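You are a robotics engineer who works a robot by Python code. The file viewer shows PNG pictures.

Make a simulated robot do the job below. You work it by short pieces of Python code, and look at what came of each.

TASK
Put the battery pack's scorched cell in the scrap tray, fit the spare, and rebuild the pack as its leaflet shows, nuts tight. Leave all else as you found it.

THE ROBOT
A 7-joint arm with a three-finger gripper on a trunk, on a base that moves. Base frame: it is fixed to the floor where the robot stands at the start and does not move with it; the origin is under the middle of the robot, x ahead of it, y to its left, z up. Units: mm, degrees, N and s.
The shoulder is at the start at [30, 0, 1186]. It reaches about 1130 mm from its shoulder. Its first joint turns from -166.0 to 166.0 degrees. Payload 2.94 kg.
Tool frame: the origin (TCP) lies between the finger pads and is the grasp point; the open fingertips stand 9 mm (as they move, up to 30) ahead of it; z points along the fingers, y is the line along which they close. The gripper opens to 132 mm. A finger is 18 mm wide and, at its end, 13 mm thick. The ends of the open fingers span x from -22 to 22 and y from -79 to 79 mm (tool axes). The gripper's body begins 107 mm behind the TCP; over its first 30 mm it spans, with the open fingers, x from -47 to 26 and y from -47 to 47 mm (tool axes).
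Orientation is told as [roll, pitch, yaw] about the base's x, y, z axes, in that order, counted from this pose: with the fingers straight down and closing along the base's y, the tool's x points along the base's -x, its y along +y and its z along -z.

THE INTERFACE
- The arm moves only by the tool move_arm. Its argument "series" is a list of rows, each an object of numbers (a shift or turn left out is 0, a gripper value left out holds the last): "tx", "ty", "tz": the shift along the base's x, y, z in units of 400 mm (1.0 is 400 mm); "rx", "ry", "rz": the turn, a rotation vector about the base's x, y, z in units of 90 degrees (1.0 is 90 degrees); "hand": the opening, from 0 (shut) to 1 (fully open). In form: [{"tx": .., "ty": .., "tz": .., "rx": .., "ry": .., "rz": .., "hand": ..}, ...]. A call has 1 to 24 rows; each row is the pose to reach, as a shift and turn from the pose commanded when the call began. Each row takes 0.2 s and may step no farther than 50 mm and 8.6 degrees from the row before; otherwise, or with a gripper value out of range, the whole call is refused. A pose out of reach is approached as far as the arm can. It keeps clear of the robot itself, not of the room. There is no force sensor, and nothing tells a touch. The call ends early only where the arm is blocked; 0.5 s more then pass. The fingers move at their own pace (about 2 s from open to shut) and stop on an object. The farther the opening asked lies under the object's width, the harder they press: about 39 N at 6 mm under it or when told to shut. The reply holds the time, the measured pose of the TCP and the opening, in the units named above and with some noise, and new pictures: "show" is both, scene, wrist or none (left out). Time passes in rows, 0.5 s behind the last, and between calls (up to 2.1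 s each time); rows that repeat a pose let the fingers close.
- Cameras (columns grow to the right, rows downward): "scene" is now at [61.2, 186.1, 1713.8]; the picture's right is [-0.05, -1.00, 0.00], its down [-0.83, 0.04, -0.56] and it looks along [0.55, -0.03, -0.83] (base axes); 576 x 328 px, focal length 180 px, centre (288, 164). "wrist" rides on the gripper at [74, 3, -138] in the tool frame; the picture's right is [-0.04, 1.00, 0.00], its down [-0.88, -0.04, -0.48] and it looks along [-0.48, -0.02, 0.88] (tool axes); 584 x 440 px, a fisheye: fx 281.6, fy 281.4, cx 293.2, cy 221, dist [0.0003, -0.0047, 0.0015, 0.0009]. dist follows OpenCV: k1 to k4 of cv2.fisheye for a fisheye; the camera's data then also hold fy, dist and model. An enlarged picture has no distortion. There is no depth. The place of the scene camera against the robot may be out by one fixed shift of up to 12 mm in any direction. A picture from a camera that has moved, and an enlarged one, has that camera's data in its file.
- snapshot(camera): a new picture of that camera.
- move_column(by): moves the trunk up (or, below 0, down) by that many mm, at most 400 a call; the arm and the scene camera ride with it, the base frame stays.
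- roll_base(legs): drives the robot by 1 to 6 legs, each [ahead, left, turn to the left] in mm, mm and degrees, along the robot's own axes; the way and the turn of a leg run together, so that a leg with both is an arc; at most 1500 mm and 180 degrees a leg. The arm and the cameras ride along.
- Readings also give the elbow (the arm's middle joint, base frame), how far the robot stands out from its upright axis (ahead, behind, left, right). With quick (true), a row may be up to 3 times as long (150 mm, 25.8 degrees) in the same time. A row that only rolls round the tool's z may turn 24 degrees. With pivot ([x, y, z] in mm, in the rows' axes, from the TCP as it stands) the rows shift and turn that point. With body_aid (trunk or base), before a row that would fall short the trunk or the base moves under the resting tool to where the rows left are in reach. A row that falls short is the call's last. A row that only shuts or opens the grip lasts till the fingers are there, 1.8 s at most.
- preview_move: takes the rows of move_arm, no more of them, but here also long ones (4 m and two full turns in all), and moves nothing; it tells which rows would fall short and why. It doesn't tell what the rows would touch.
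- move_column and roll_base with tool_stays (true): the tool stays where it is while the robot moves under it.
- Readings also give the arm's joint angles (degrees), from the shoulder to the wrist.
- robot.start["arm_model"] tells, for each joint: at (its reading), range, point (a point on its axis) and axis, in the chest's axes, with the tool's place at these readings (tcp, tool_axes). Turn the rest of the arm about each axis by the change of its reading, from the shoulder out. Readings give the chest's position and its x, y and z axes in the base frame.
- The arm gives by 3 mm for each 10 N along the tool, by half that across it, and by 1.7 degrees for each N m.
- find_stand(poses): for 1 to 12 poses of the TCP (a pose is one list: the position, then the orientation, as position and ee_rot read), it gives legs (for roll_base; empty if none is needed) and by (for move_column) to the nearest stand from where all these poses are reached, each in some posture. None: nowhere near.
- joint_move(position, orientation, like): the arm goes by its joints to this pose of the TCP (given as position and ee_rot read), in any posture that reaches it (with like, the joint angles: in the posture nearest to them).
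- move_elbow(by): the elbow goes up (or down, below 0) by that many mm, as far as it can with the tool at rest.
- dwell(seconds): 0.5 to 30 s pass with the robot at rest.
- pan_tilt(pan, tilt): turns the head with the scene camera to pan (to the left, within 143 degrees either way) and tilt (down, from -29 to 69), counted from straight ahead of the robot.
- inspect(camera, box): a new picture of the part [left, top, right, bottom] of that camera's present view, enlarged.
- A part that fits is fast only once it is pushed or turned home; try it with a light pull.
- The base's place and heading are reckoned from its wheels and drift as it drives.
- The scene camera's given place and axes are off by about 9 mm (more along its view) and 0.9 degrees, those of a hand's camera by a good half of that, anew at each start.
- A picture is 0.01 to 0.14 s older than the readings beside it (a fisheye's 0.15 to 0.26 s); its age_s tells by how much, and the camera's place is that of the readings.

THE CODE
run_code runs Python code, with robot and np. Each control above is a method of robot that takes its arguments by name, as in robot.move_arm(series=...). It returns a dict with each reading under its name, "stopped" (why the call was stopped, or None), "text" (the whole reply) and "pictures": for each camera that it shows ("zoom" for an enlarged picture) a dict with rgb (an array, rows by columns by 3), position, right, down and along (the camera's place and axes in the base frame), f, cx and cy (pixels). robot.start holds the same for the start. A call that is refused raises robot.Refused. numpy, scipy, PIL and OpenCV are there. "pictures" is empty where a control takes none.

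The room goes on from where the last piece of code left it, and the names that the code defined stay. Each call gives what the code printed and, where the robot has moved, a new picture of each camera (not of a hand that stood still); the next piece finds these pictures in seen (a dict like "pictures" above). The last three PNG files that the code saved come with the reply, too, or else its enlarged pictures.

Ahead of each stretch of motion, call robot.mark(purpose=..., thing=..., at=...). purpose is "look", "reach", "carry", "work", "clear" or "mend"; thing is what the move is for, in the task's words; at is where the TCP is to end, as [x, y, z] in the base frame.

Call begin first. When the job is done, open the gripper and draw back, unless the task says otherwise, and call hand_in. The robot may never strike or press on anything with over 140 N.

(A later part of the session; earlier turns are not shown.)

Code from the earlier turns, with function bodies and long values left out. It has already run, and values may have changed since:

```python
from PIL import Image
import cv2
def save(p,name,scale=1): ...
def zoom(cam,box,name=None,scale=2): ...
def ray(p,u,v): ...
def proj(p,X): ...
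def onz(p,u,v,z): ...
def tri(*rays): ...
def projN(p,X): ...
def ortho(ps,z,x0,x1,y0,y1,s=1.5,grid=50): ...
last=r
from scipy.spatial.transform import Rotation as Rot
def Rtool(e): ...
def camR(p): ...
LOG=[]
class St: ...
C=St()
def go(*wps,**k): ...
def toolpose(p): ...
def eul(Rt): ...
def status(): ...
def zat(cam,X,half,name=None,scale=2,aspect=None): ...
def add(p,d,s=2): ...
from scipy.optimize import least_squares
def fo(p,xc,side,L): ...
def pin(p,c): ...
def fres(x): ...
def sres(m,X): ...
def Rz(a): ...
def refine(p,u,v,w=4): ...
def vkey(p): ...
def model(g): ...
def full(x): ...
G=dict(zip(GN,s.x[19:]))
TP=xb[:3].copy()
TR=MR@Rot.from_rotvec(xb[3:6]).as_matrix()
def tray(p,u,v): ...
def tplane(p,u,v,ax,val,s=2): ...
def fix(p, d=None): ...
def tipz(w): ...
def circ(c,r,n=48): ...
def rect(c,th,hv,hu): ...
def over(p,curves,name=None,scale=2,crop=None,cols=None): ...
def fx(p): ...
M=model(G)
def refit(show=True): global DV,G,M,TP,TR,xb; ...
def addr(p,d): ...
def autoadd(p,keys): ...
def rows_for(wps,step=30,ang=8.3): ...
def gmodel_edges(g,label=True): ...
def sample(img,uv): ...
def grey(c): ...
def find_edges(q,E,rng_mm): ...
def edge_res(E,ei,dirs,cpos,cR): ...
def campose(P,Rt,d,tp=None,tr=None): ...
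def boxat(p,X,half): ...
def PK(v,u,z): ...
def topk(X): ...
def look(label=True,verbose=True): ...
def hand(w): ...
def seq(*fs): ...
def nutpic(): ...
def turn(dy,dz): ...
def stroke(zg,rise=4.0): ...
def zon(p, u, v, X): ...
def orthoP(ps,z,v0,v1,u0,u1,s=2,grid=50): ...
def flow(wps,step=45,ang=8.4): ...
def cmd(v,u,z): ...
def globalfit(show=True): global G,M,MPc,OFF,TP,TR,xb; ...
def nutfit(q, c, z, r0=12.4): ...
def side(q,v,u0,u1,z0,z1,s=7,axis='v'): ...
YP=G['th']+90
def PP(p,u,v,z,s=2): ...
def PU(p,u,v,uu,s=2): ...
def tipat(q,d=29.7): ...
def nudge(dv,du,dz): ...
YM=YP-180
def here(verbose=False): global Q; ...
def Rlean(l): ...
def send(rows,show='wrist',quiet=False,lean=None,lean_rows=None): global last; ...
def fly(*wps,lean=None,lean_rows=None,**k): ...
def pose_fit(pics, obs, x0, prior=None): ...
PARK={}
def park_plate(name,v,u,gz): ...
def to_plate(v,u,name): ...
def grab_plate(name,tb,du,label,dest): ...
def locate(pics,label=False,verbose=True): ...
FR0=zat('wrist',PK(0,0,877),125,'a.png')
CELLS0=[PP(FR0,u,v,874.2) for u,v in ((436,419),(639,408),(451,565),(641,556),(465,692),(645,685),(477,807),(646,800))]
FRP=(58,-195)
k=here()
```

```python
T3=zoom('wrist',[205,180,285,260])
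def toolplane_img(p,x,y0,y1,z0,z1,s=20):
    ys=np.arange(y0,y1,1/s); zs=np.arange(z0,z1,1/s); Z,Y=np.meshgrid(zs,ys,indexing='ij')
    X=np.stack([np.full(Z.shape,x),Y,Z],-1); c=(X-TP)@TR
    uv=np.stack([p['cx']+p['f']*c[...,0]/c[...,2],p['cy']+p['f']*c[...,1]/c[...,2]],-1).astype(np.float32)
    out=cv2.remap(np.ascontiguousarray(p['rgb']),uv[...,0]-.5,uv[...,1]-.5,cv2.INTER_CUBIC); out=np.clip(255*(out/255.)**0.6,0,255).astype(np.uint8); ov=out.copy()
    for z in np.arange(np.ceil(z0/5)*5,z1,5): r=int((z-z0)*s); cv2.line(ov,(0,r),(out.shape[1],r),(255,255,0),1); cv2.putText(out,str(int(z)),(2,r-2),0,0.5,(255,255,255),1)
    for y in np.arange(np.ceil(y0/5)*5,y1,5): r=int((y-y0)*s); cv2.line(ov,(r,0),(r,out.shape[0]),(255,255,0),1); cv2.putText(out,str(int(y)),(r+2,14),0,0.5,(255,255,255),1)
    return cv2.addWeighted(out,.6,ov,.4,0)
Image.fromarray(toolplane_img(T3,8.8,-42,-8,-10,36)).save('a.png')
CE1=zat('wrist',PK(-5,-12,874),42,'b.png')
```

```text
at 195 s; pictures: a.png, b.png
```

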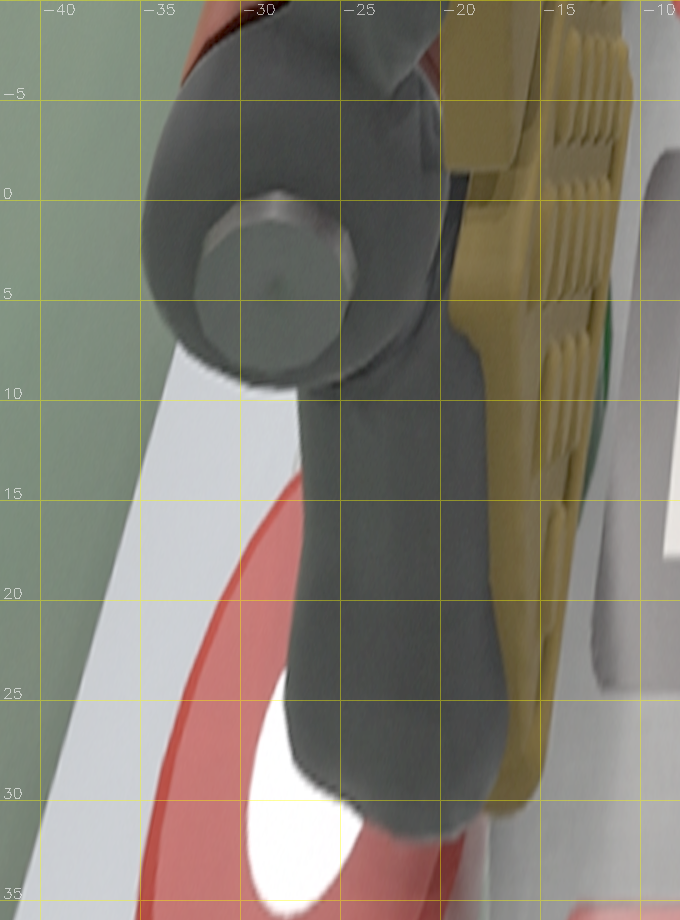

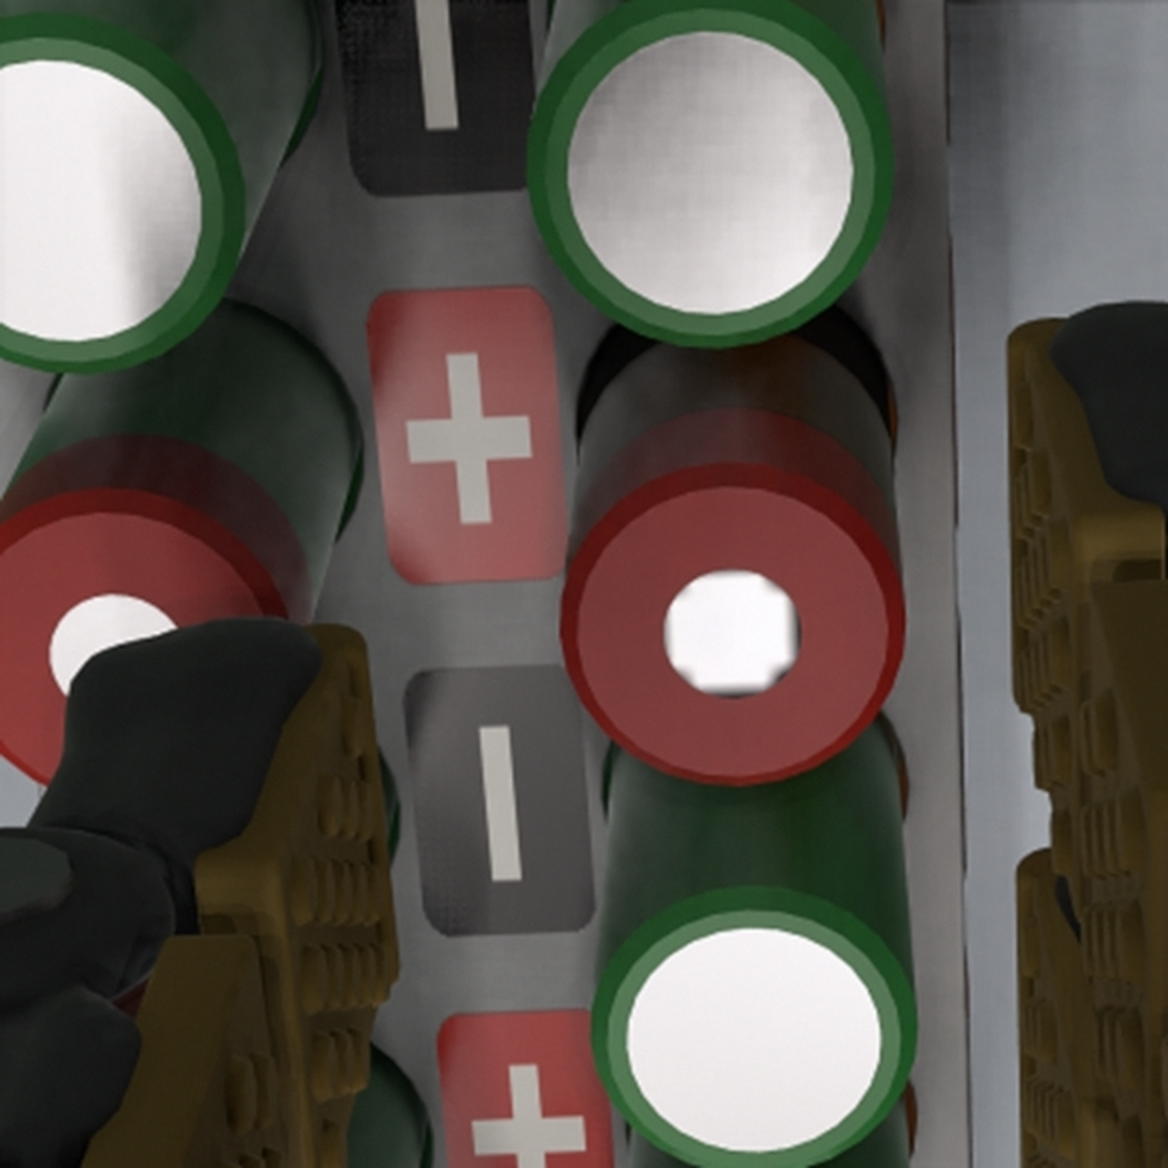

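```python
print('bad',PP(CE1,732,633,874.2),PP(CE1,560,628,873.3),PP(CE1,906,622,873.3),'back',PP(CE1,115,655,874.2),'nb',PP(CE1,710,172,874.2),PP(CE1,754,1040,874.2),'holder hole',PP(CE1,576,425,843),PP(CE1,898,415,843))
k=topk(Q['P'])
fly((nudge(-15.9-k[0],-12.65-k[1],-6),YP,20.4),(nudge(-15.9-k[0],-12.65-k[1],906-k[2]),None,None,5))
k=here(); CE2=zat('wrist',PK(-5,-12,874),50,'a.png')
```

```text
bad [-15.92 -12.46 874.2 ] [ -6.9  -12.79 873.3 ] [-25.04 -12.3  873.3 ] back [ 16.42 -12.7  874.2 ] nb [-16.04 -36.81 874.2 ] [-15.94  11.7  874.2 ] holder hole [ -6.48 -13.49 843.  ] [-25.62 -13.24 843.  ]
t 196.6 cmd [698.71  -1.78 905.54] 105.56 20.4 | cam-tool [696.53  -0.89 906.28] [  0.07  -0.14 105.76] | read [698.4, 0.0, 907.0] [0.2, -0.2, 105.7] w 20.9 j [22.5, 8.2, 41.2, 104.0, 0.2, 26.6, -128.9] chest z 1191.7
at v,u,z [-16.98 -10.84 907.13] yaw-pack 0.2 lean(v,u) deg [-0.05  0.17] P-cmd [-0.52  1.    1.58] w 20.9
at 197 s; pictures: scene, wrist, a.png
```

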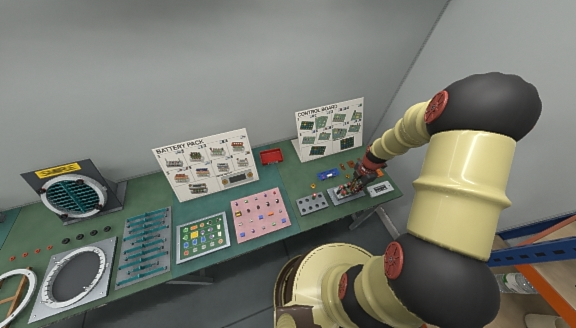

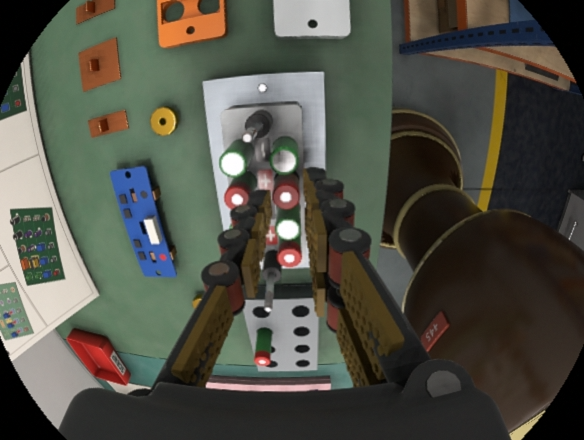

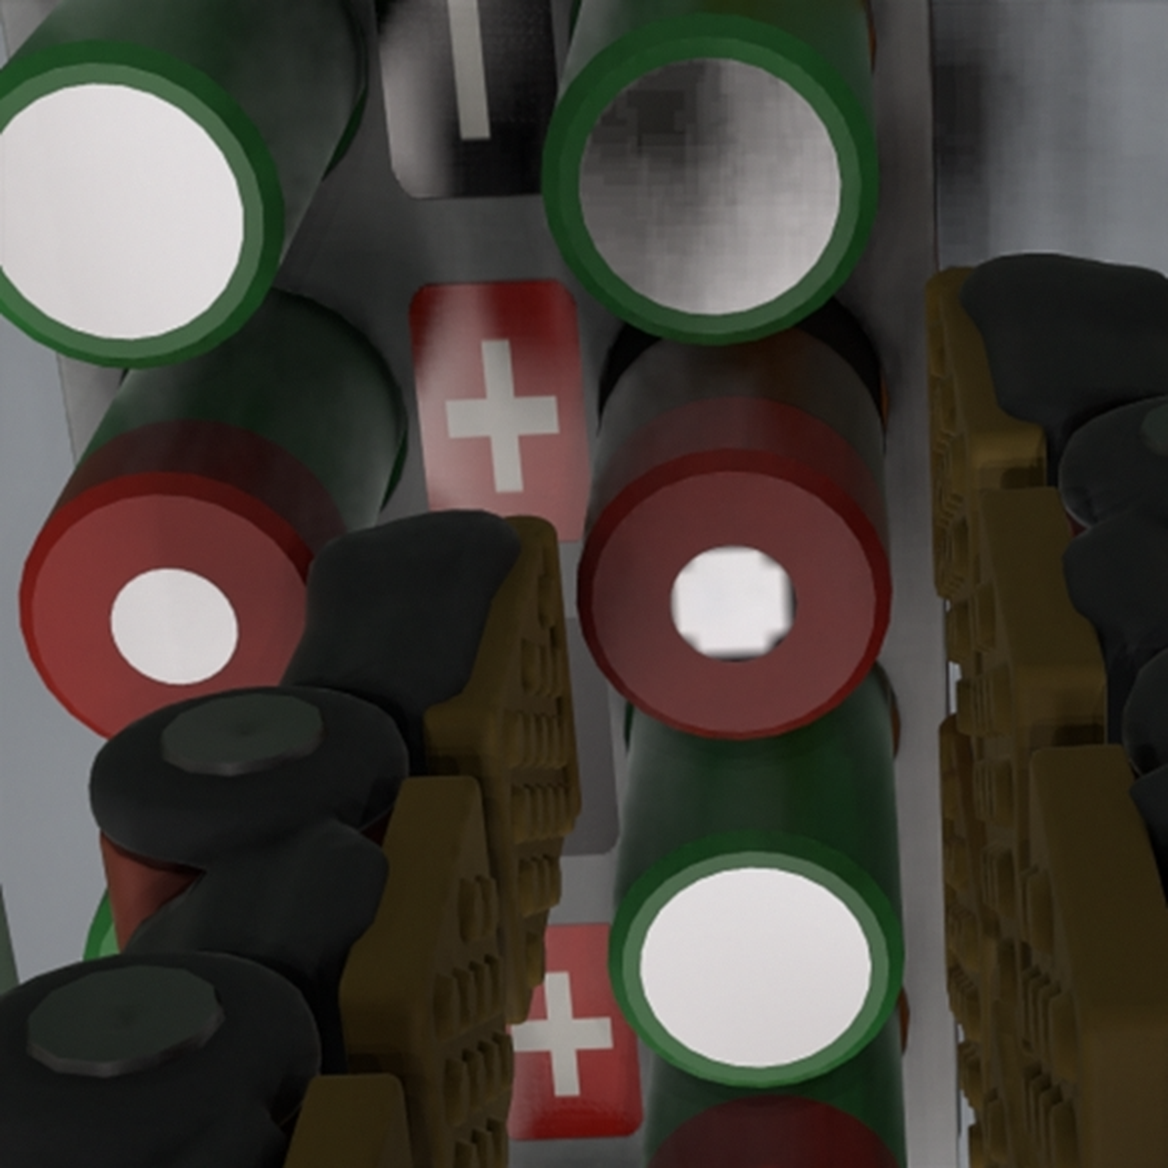

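```python
def intool(q,Xp): return q['Rt'].T@(PK(*Xp)-q['P'])
for nm,uv in (('bad',(733,602)),('back',(174,626)),('nbR',(710,186)),('nbL',(756,966))):
    X=PP(CE2,*uv,874.2); print(nm,X,intool(Q,X))
print('thumb face',tplane(CE2,557,535,0,8.6),tplane(CE2,581,800,0,-8.6),'finger',tplane(CE2,927,290,0,21.6),tplane(CE2,936,590,0,4.4))
```

```text
bad [-15.92 -12.59 874.2 ] [ 1.84 -1.09 32.92]
back [ 16.2  -12.55 874.2 ] [  1.92 -33.2   32.89]
nbR [-16.05 -36.81 874.2 ] [26.07 -0.86 32.85]
nbL [-15.95  11.49 874.2 ] [-22.23  -1.13  32.99]
thumb face [  8.6  -10.21  27.55] [ -8.6  -10.44  29.36] finger [21.6  10.43 27.14] [ 4.4  10.4  27.39]
at 197 s; pictures: none, as the robot has not moved
```

```python
fly((nudge(0.3,-1.8,-0.8),YP-0.15,None),(nudge(0.3,-1.8,-15.2),None,None,3.8))
k=here(); CE3=zat('wrist',PK(-5,-12,874),55,'a.png')
```

```text
t 198.2 cmd [699.48  -3.43 890.34] 105.41 20.4 | cam-tool [697.61  -3.55 892.33] [  0.12  -0.18 105.19] | read [698.1, -3.5, 891.5] [0.0, -0.2, 105.2] w 20.9 j [22.8, 9.8, 42.0, 103.1, 0.3, 25.1, -128.7] chest z 1191.7
at v,u,z [-17.67 -13.22 891.75] yaw-pack -0.32 lean(v,u) deg [-0.08  0.17] P-cmd [-1.32  0.18  1.41] w 20.9
at 198 s; pictures: scene, wrist, a.png
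```

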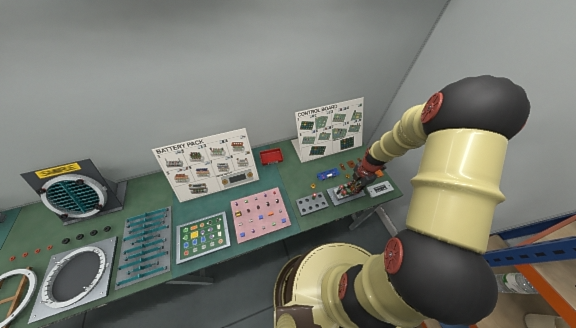

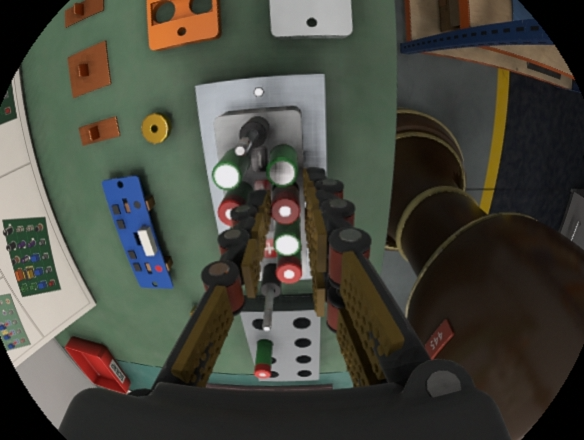

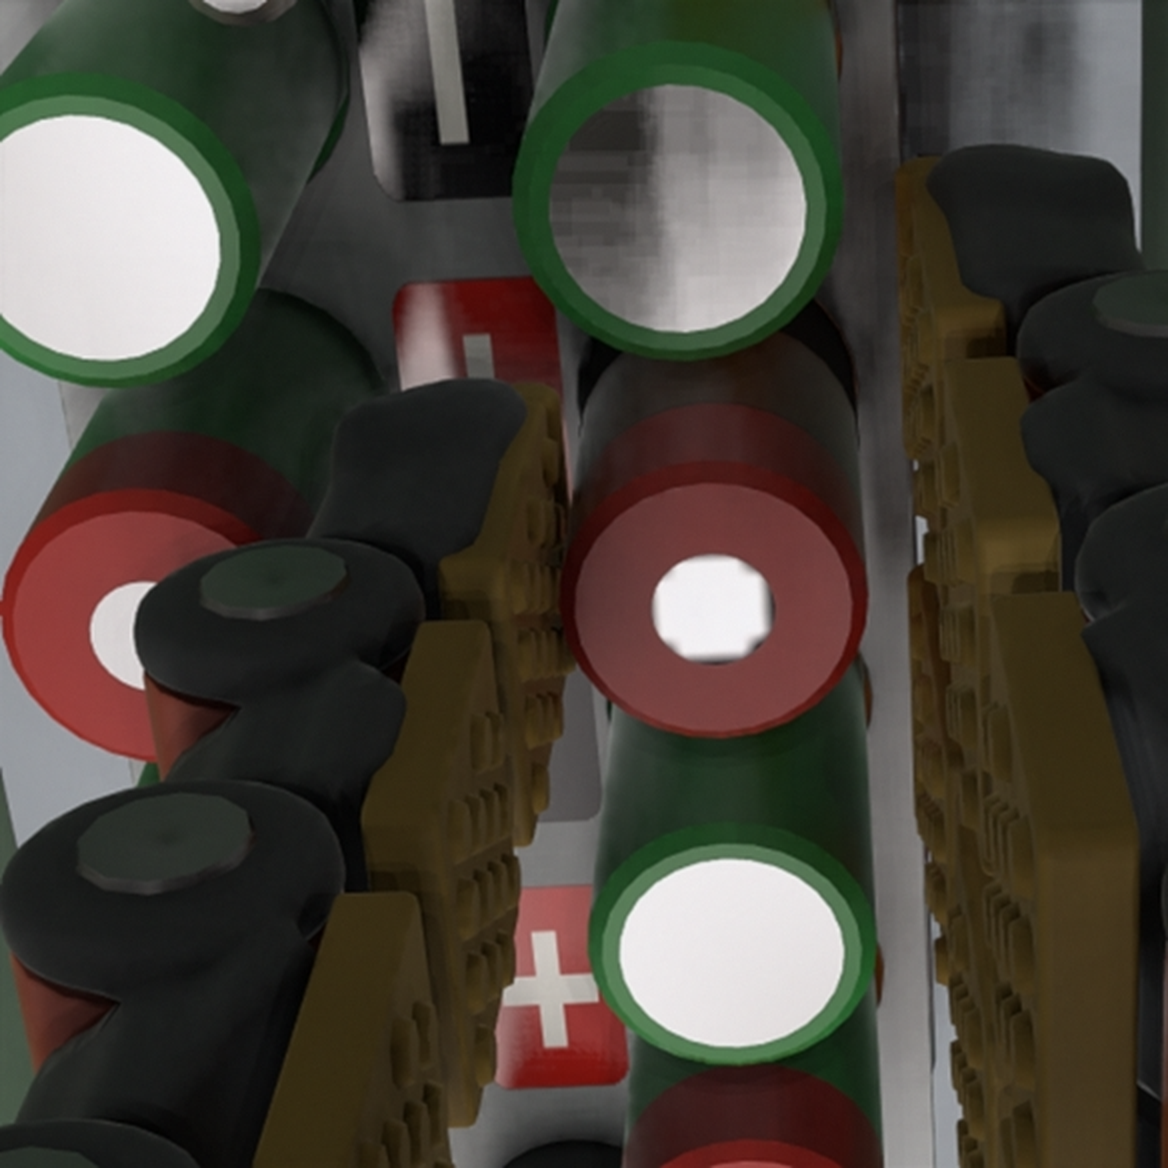

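```python
T={}
for nm,uv in (('bad',(713,608)),('back',(150,633)),('nbR',(678,208)),('nbL',(732,952))):
    X=PP(CE3,*uv,874.2); T[nm]=intool(Q,X); print(nm,X,T[nm])
dy=(T['nbR'][1]+T['nbL'][1])/2+0.5; print(dy,T['bad'][0])
send(seq(lambda:[(nudge(-dy,-T['bad'][0]*0.7,0),C.yaw+0.2,C.w)],lambda:hand(11))); k=here(); CELL_GRIP=(C.p.copy(),k.copy())
CE4=zoom('wrist',[232,150,342,260],'a.png')
robot.mark(purpose='carry',thing='scorched cell',at=[1000,435,885])
fly((nudge(0,0,9),None,None,3)); k=here(); CE5=zoom('wrist',[222,140,352,290],'b.png'); zat('scene',PK(0,0,860),20,'c.png')
```

```text
bad [-16.37 -12.35 874.2 ] [-0.82 -1.31 17.55]
back [ 16.78 -12.53 874.2 ] [ -0.83 -34.46  17.51]
nbR [-16.09 -36.75 874.2 ] [23.57 -1.73 17.48]
nbL [-15.96  11.67 874.2 ] [-24.84  -1.59  17.62]
-1.1629685672320769 -0.8216860274310716
t 199.4 cmd [700.44  -2.57 890.34] 105.61 11 | cam-tool [698.19  -1.17 892.25] [ -0.15  -0.03 105.71] | read [698.6, -2.2, 890.9] [-0.2, 0.0, 105.7] w 16.9 j [22.7, 10.5, 40.8, 104.1, 0.5, 24.4, -129.3] chest z 1191.7
at v,u,z [-16.66 -13.25 891.28] yaw-pack -0.31 lean(v,u) deg [0.25 0.08] P-cmd [-1.3  -0.44  0.93] w 16.9
t 200.5 cmd [700.44  -2.57 899.34] 105.61 11 | cam-tool [699.03  -2.54 900.68] [ -0.05  -0.21 105.79] | read [700.2, -3.3, 900.5] [-0.1, -0.1, 105.7] w 16.9 j [22.7, 9.8, 40.2, 104.2, 0.5, 25.7, -129.3] chest z 1191.7
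at v,u,z [-16.36 -13.01 899.76] yaw-pack 0.17 lean(v,u) deg [0.17 0.13] P-cmd [-1.08 -0.13  0.42] w 16.9
at 201 s; pictures: scene, wrist, a.png, b.png, c.png
```

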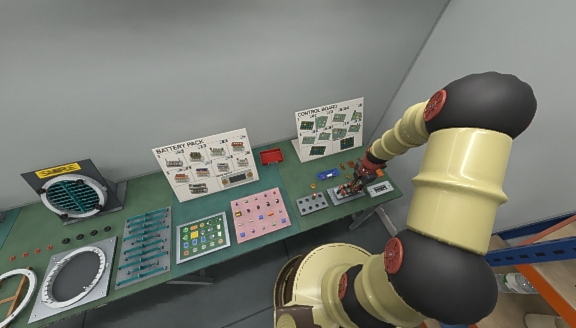

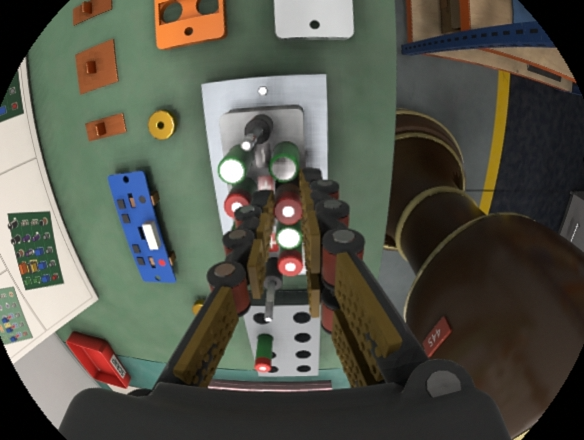

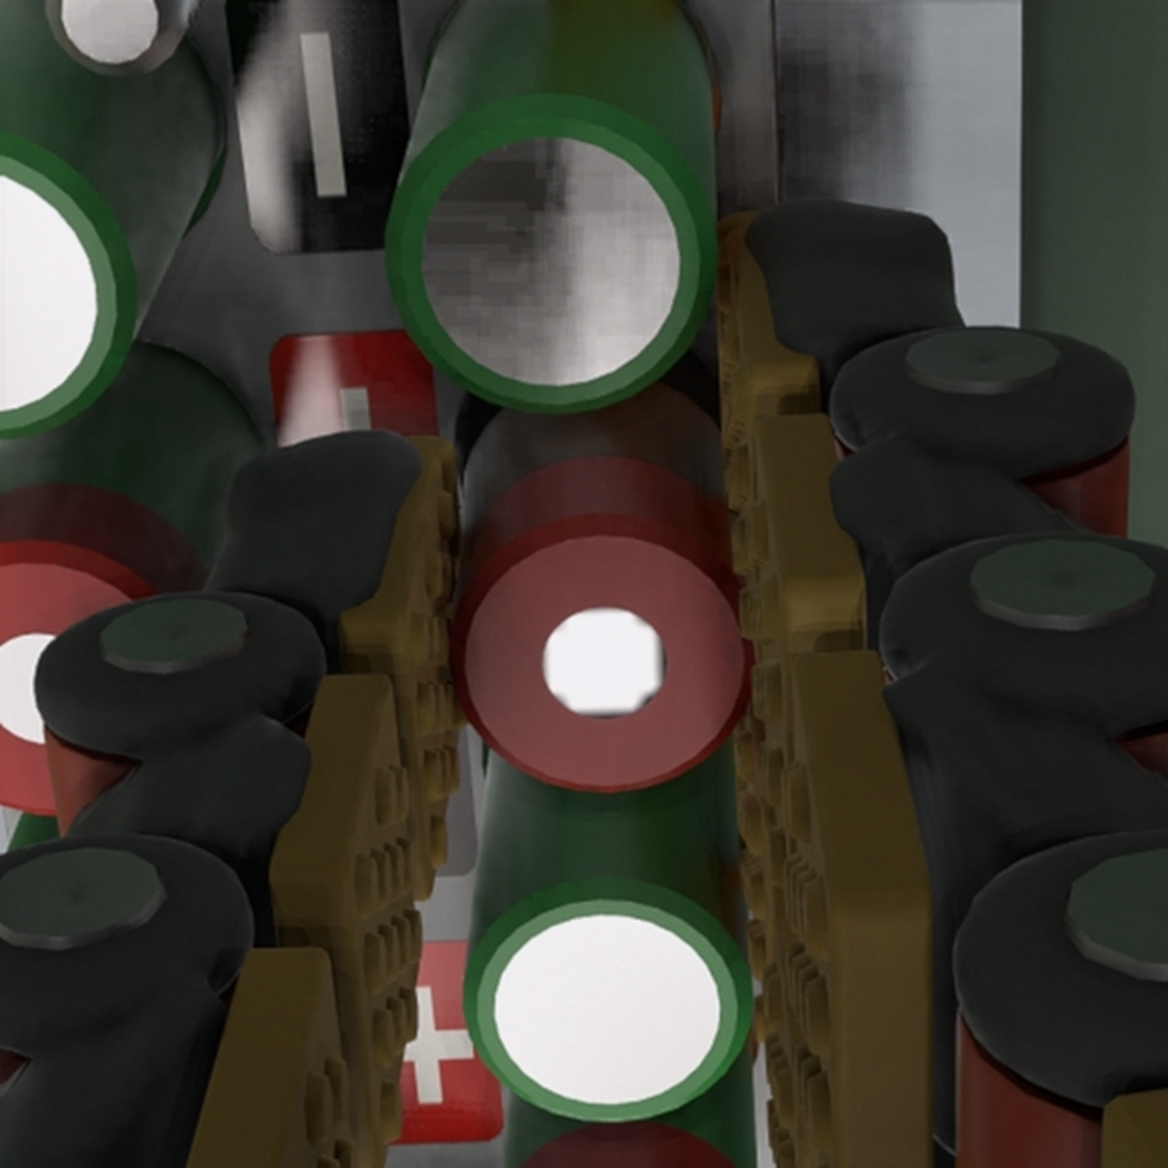

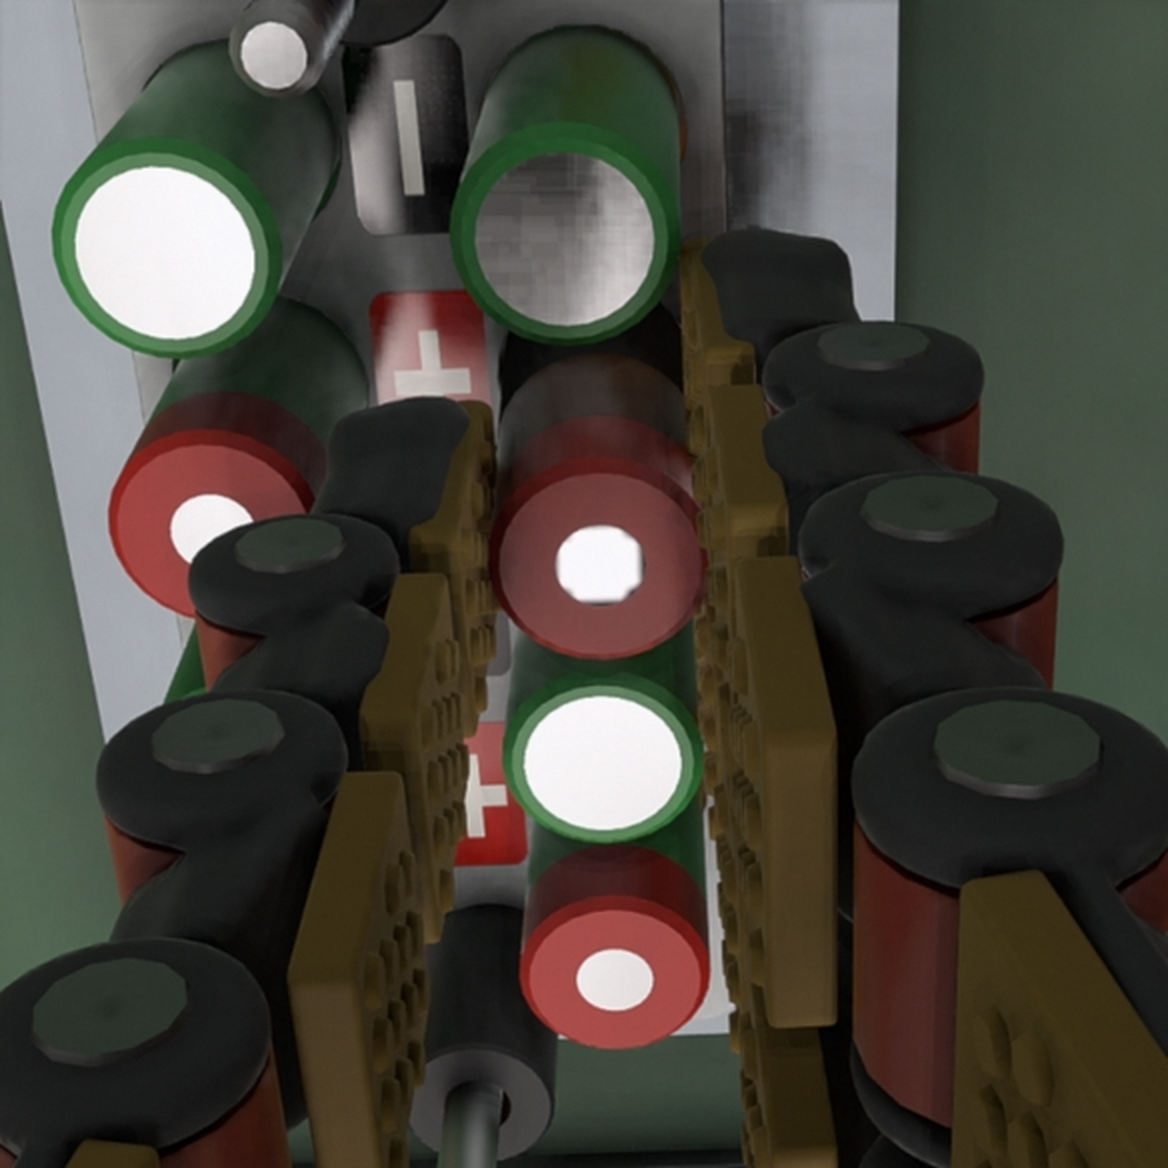

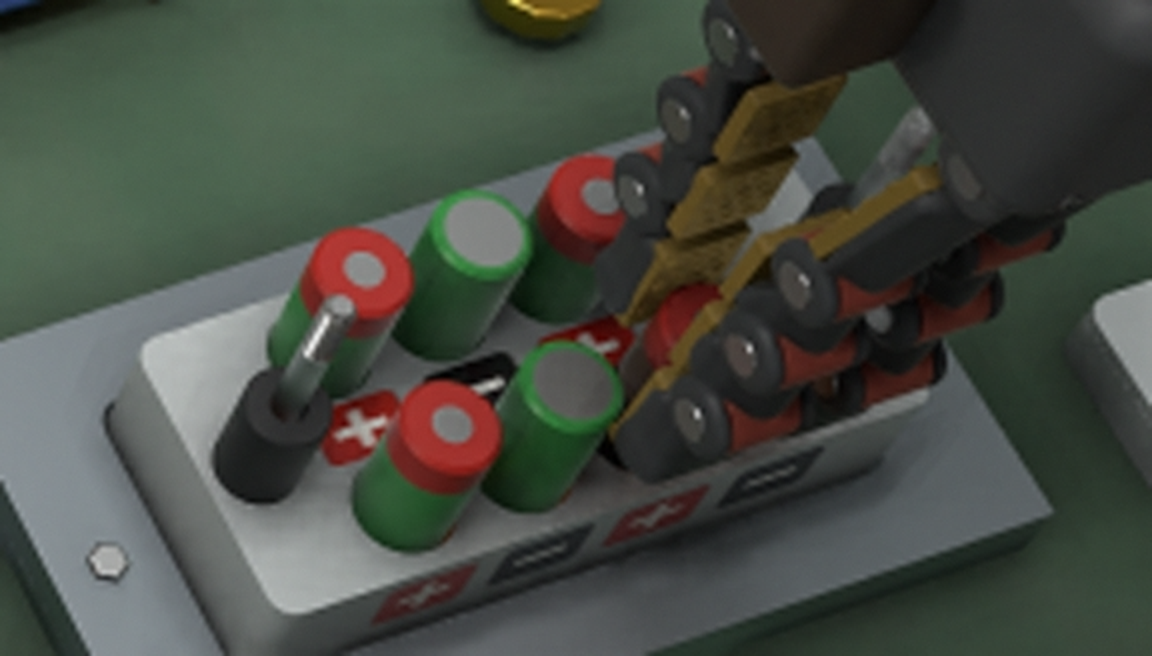

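```python
TRW=zoom('wrist',[55,315,145,405],'a.png'); TRS=zoom('scene',[245,135,301,167],'b.png'); SCN=zoom('scene',[240,130,410,226],'c.png')
```

```text
at 201 s; pictures: a.png, b.png, c.png
```

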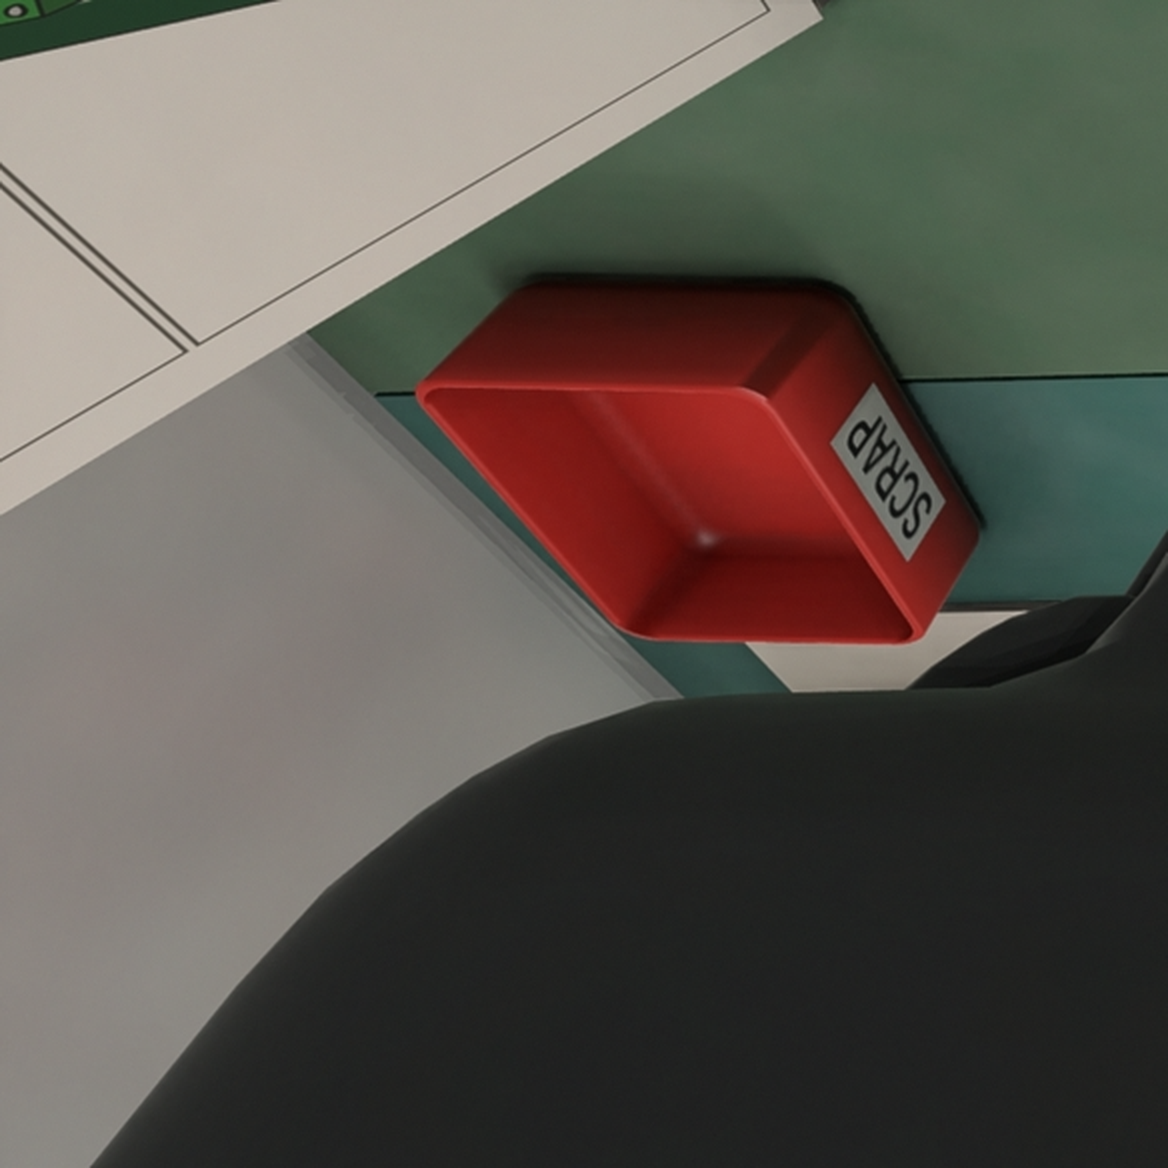

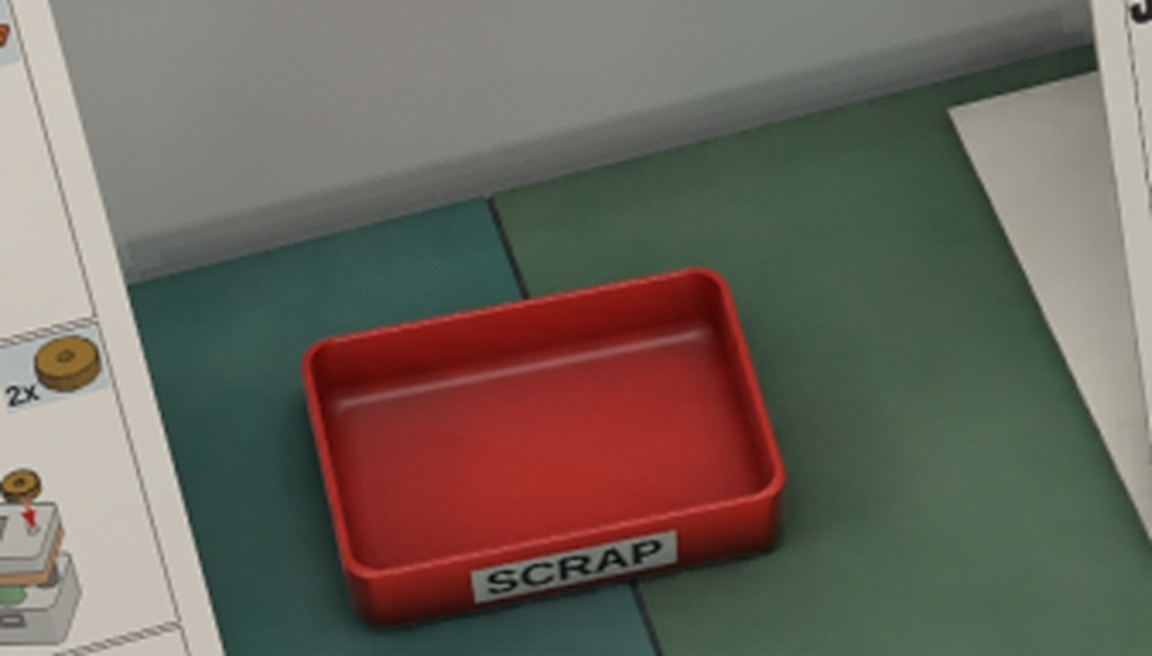

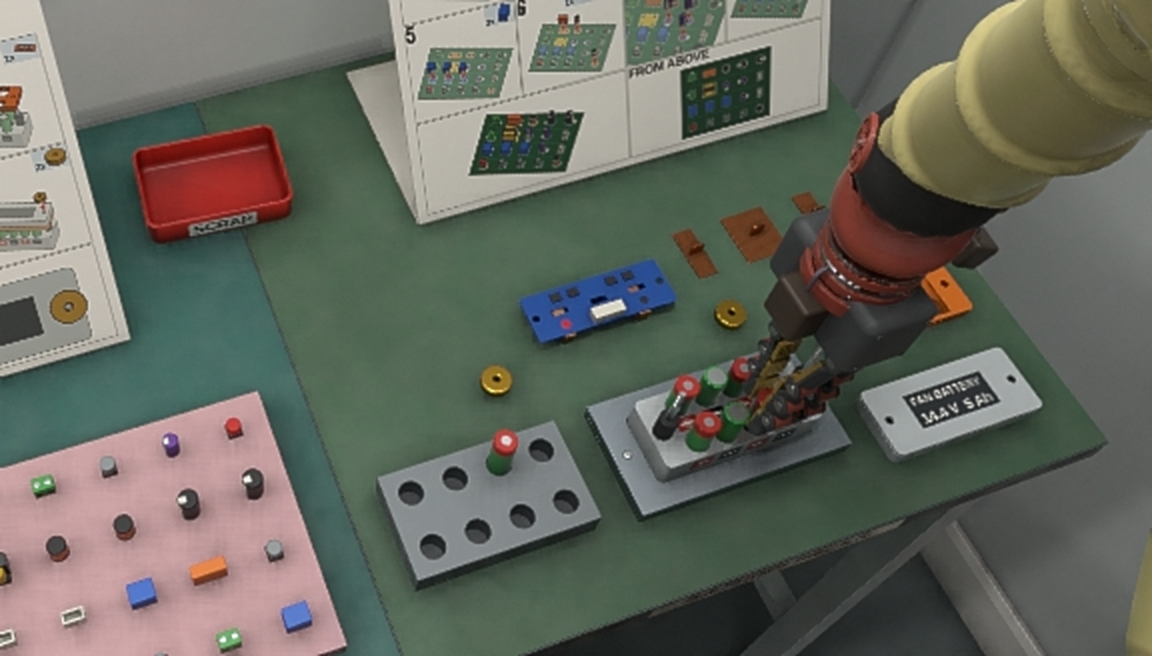

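```python
BZ=799.2
pr=[(M['rfl'],(416,579)),(M['rfr'],(600,516)),(M['rbr'],(555,421)),(M['rbl'],(377,478)),(M['pfl'],(641,510)),(M['pfr'],(851,438)),(M['pbl'],(588,407)),(M['spare'],(505,442)),(PK(*PP(TRW,822,19,BZ)),(418,222))]
print('leaflet corner',PP(TRW,822,19,BZ),'seam at wall',PP(TRW,377,395,BZ),'seam at tray',PP(TRW,905,381,BZ))
def sfix(p,x):
    q=dict(p); R=Rot.from_rotvec(np.radians(x[3:])).as_matrix()@camR(p); q['position']=p['position']+x[:3]; q['right'],q['down'],q['along']=R.T; return q
def f(x): return np.r_[np.concatenate([projN(sfix(SCN,x),X)-np.array(uv)/2 for X,uv in pr])/0.5,(projN(sfix(TRS,x),PK(*PP(TRW,377,395,BZ)))-np.array([490,198])/2)/2,x/[12,12,12,1,1,1]]
s=least_squares(f,np.zeros(6)); SX=s.x; print(SX,s.fun.std())
qs=sfix(TRS,SX)
for nm,a,b in (('label TL',(907,560),(472,572)),('label TR',(830,444),(676,531)),('label BR',(872,383),(677,560)),('rim FR',(762,394),(778,489)),('rim BR',(421,393),(716,272)),('rim FL',(918,637),(357,576)),('rim BL',(630,635),(308,349))):
    X,e=tri(ray(fx(TRW),a[0]/2,a[1]/2),ray(qs,b[0]/2,b[1]/2)); print(nm,topk(X),e)
qn=sfix(SCN,SX); print('bat leaflet corner',topk(onz(qn,130/2,338/2,BZ)),'ctl back',topk(onz(qn,347/2,72/2,BZ)))
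full_s=sfix(robot.snapshot(camera='scene')['pictures']['scene'],SX)
def onu(p,u,v,uu):
    o,d=ray(p,u,v); o=topk(o); d=Rz(G['th']).T@d; return o+d*(uu-o[1])/d[1]
print('leaflet tops',onu(full_s,295,110,150),onu(full_s,245,127,415))
```

```text
leaflet corner [268.84 155.3  799.2 ] seam at wall [465.98 298.5  799.2 ] seam at tray [310.48 298.19 799.2 ]
[ 13.83 -13.46  -7.73   0.41   0.58  -0.28] 1.6690212507448112
label TL [316.77 349.08 820.74] [0.29, 0.29]
label TR [310.84 288.74 821.45] [0.11, 0.11]
label BR [311.69 289.1  805.03] [0.06, 0.06]
rim FR [310.92 257.2  826.68] [0.54, 0.54]
rim BR [393.07 249.93 828.42] [0.06, 0.06]
rim FL [323.34 381.18 825.78] [0.06, 0.06]
rim BL [406.92 374.48 826.74] [0.17, 0.17]
bat leaflet corner [237.88 425.44 799.2 ] ctl back [454.88 152.12 799.2 ]
leaflet tops [ 409.6   150.   1086.08] [1161.05  415.    338.86]
at 201 s; pictures: none, as the robot has not moved
```

```python
def flow2(wps,step=45,ang=8.0):
    # waypoints (pos,yaw,width,step,lean); smooth rows with their own lean
    rows=[]; p,y,w,l=C.p.copy(),C.yaw,C.w,C.lean.copy()
    for wp in wps:
        wp=list(wp)+[None]*(5-len(wp))
        P=p if wp[0] is None else np.array(wp[0],float); Y=y if wp[1] is None else wp[1]; W=w if wp[2] is None else wp[2]; st=wp[3] or step; L=l if wp[4] is None else np.array(wp[4],float)
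        k=max(1,int(np.ceil(np.linalg.norm(P-p)/st-1e-9)),int(np.ceil(np.hypot(Y-y,np.linalg.norm(L-l))/ang-1e-9)))
        for i in range(1,k+1): t=i/k; rows.append((np.r_[p+(P-p)*t,y+(Y-y)*t,l+(L-l)*t],W))
        p,y,w,l=P,Y,W,L
    A=np.array([np.r_[C.p,C.yaw,C.lean]]+[r[0] for r in rows]+[rows[-1][0]]*2); B=0.2*A[:-2]+0.6*A[1:-1]+0.2*A[2:]; B[-1]=rows[-1][0]
    return [(b[:3],float(b[3]),w,b[4:]) for b,w in zip(B,[r[1] for r in rows]+[rows[-1][1]])]
def series(part):
    ser=[]
    for P,Y,Wd,L in part:
        d=(P-C.p)/400
        if not L.any() and not C.lean.any(): rv=np.array([0,0,(Y-C.yaw)/90])
        else: rv=np.degrees((Rlean(L)*Rot.from_euler('z',Y-C.yaw,degrees=True)*Rlean(C.lean).inv()).as_rotvec())/90
        ser.append(dict(tx=float(d[0]),ty=float(d[1]),tz=float(d[2]),rx=float(rv[0]),ry=float(rv[1]),rz=float(rv[2]),hand=float(np.clip(Wd/132,0,1))))
    return ser
def send2(rows):
    global last
    while rows:
        part,rows=rows[:24],rows[24:]
        r=robot.move_arm(series=series(part),show='wrist'); last=r
        C.p,C.yaw,C.w,C.lean=np.array(part[-1][0]),part[-1][1],part[-1][2],part[-1][3].copy()
        LOG.append((r,r['pictures']['wrist'],C.p.copy(),C.yaw))
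        if r['stopped']: print('STOPPED',r['text']); raise RuntimeError('stopped')
    status()
TH=50; dd=np.array([np.sin(np.radians(TH)),0,-np.cos(np.radians(TH))]); Bc=np.array([383,314,809.5]); TT=Bc-82.1*dd; print(TT)
Y0=G['th']
rows=flow2([(nudge(0.3,0,30),None,None,7),(nudge(0.3,0,92),None,None,25),(cmd(130,220,995),Y0+35,None,None,(22,0)),(cmd(TT[0]-12,TT[1],TT[2]+60),Y0,None,None,(TH,0)),(cmd(*(TT+[0,0,16])),None,None,18)])
print(len(rows)); print(robot.preview_move(series=series(rows[1::2]+rows[-1:]))['text'])
```

```text
[320.11 314.   862.27]
26
every row is in reach
at 201 s; pictures: scene, wrist
```

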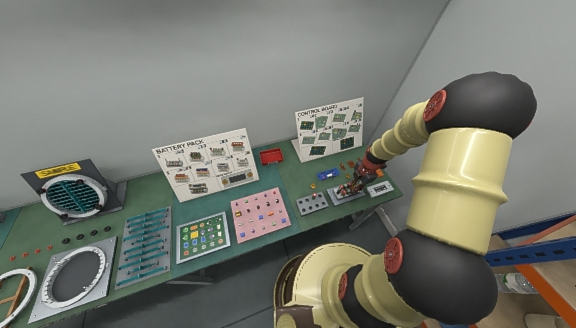

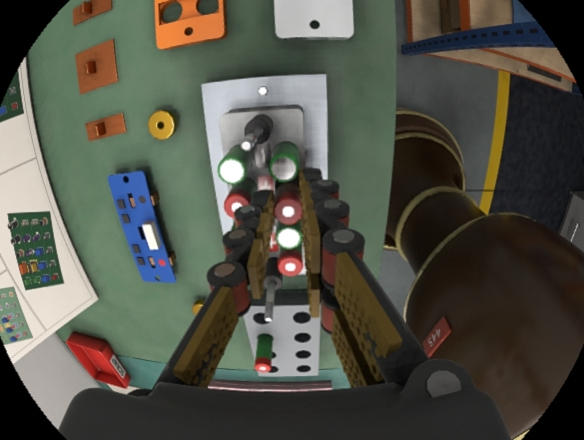

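```python
rows=flow2([(nudge(0.3,0,30),None,None,7.5),(nudge(0.3,0,92),None,None,31),(cmd(130,220,995),Y0+35,None,None,(22,0)),(cmd(TT[0]-12,TT[1],TT[2]+60),Y0,None,None,(TH,0)),(cmd(*(TT+[0,0,16])),None,None,23)],step=47)
print(len(rows)); robot.mark(purpose='carry',thing='scorched cell',at=list(PK(*TT))); send2(rows)
a=zoom('wrist',[190,100,390,300],'a.png'); zoom('scene',[240,135,310,175],'b.png')
```

```text
24
t 206.6 cmd [935.79 402.57 877.67] 15.56 11 | cam-tool [935.43 404.81 877.11] [  0.21 -49.86  15.28] | read [934.7, 403.8, 877.3] [0.0, -49.8, 15.5] w 16.9 j [-21.1, -3.4, 96.7, 50.5, 16.5, -14.3, -12.5] chest z 1192.8
at 207 s; pictures: scene, wrist, a.png, b.png
```

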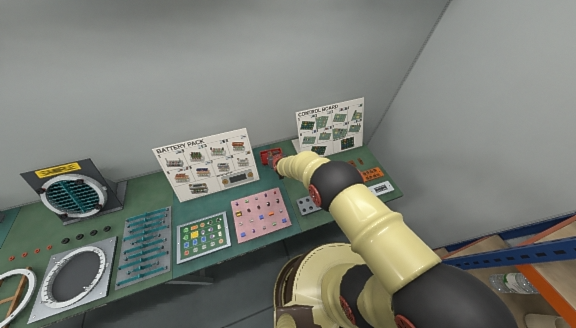

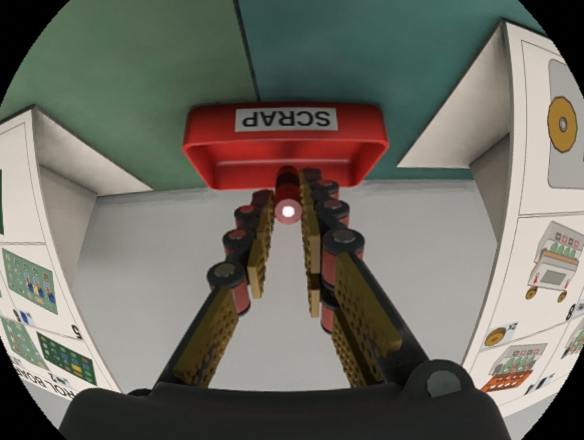

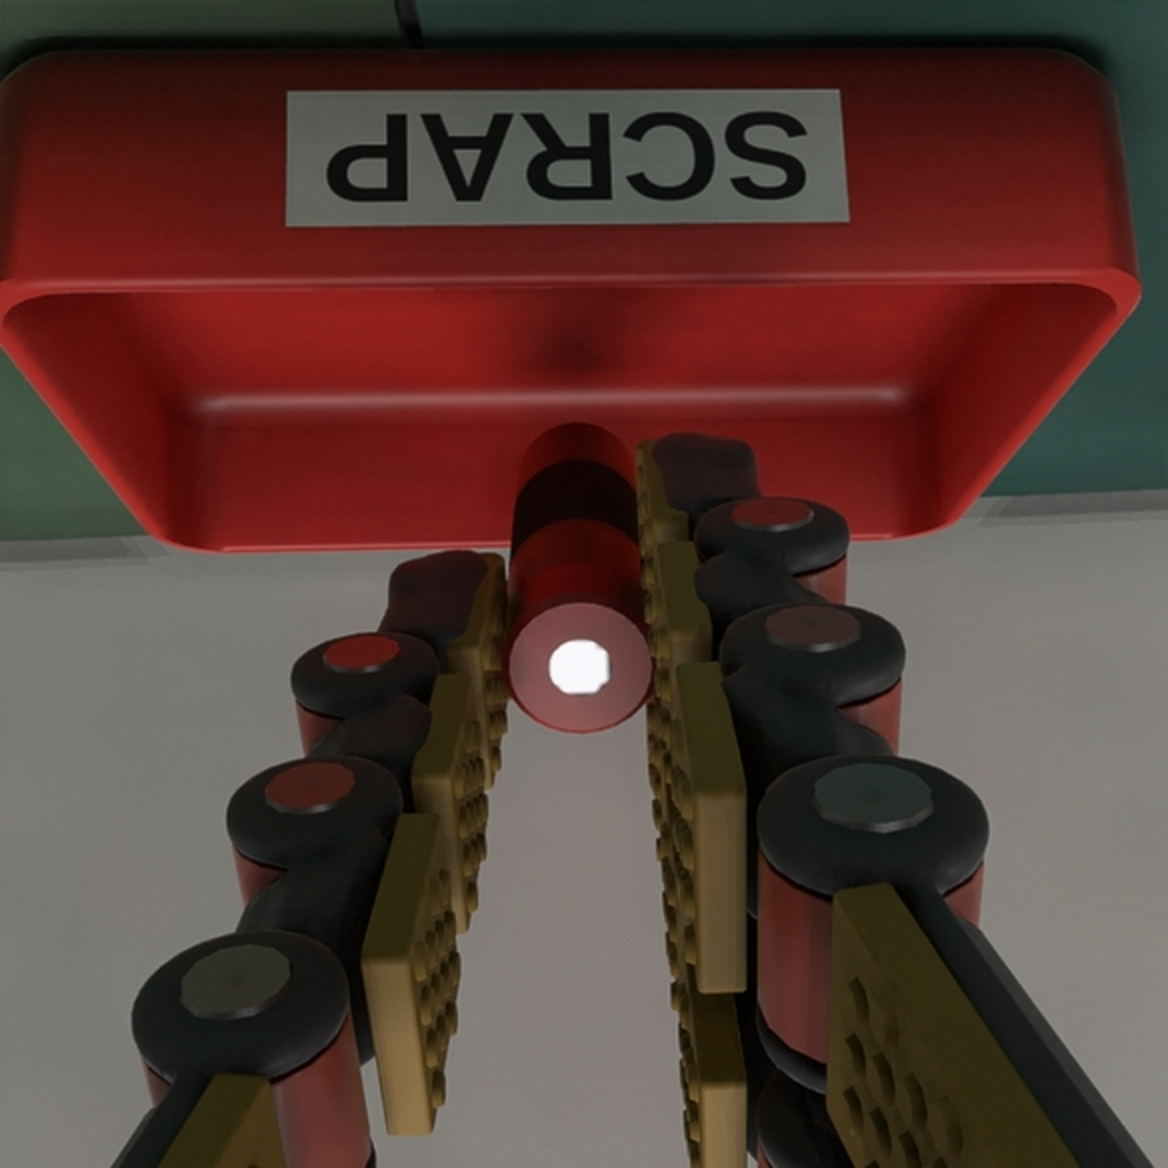

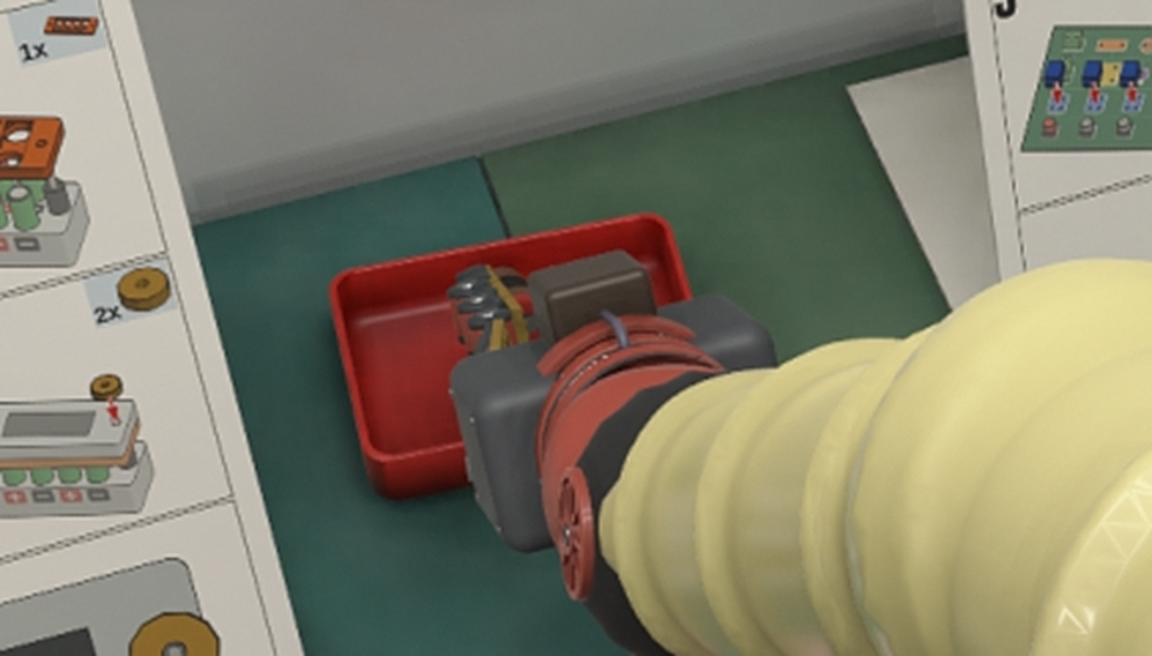

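```python
q=fix(a); print(last['text'])
print('label',[topk(tri(ray(q,u/2,v/2),ray(fx(TRW),x/2,y/2))[0]) for (u,v),(x,y) in (((286,226),(830,444)),((849,222),(907,560)),((288,92),(872,383)))])
print('front bottom',PP(a,575,44,BZ),'front rim',PP(a,575,283,827),'back rim',PP(a,400,550,827),'floor back',PP(a,575,400,803))
send2(flow2([(cmd(*(TT+[0,0,0.5])),None,None,6)]))
b=zoom('wrist',[190,100,390,300],'a.png')
```

```text
time_s: 206.6
position: [934.7, 403.8, 877.3]
ee_rot: [0.0, -49.8, 15.5]
width: 16.9
joint angles: [-21.1, -3.4, 96.7, 50.5, 16.5, -14.3, -12.5]
elbow: [474.9, 248.2, 1359.7]
joints allow a turn about the tool's z of: [180.0, -160.0]
trunk travel left (down, up): [-254.0, 286.0]
robot x, y, heading: [246.3, 177.6, -0.2]
stands out: [716.0, 288.0, 276.0, 270.0]
chest position: [255.7, 177.6, 1192.8]
chest axes: [[1.0, -0.0076, -0.0041], [0.0076, 1.0, -0.0022], [0.0041, 0.0022, 1.0]]
head pan, tilt: [-2.8, 56.0]
label [array([310.91, 288.34, 822.27]), array([316.42, 348.46, 821.76]), array([311.45, 288.36, 805.99])]
front bottom [316.37 319.54 799.2 ] front rim [318.86 318.42 827.  ] back rim [406.38 284.35 827.  ] floor back [403.14 314.92 803.  ]
t 207.7 cmd [935.79 402.57 862.17] 15.56 11 | cam-tool [934.22 405.57 862.63] [ -0.09 -49.83  15.53] | read [936.5, 403.3, 861.9] [0.0, -49.8, 15.5] w 16.9 j [-21.1, -1.0, 96.7, 49.4, 15.2, -15.6, -11.2] chest z 1192.8
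at 208 s; pictures: scene, wrist, a.png
```

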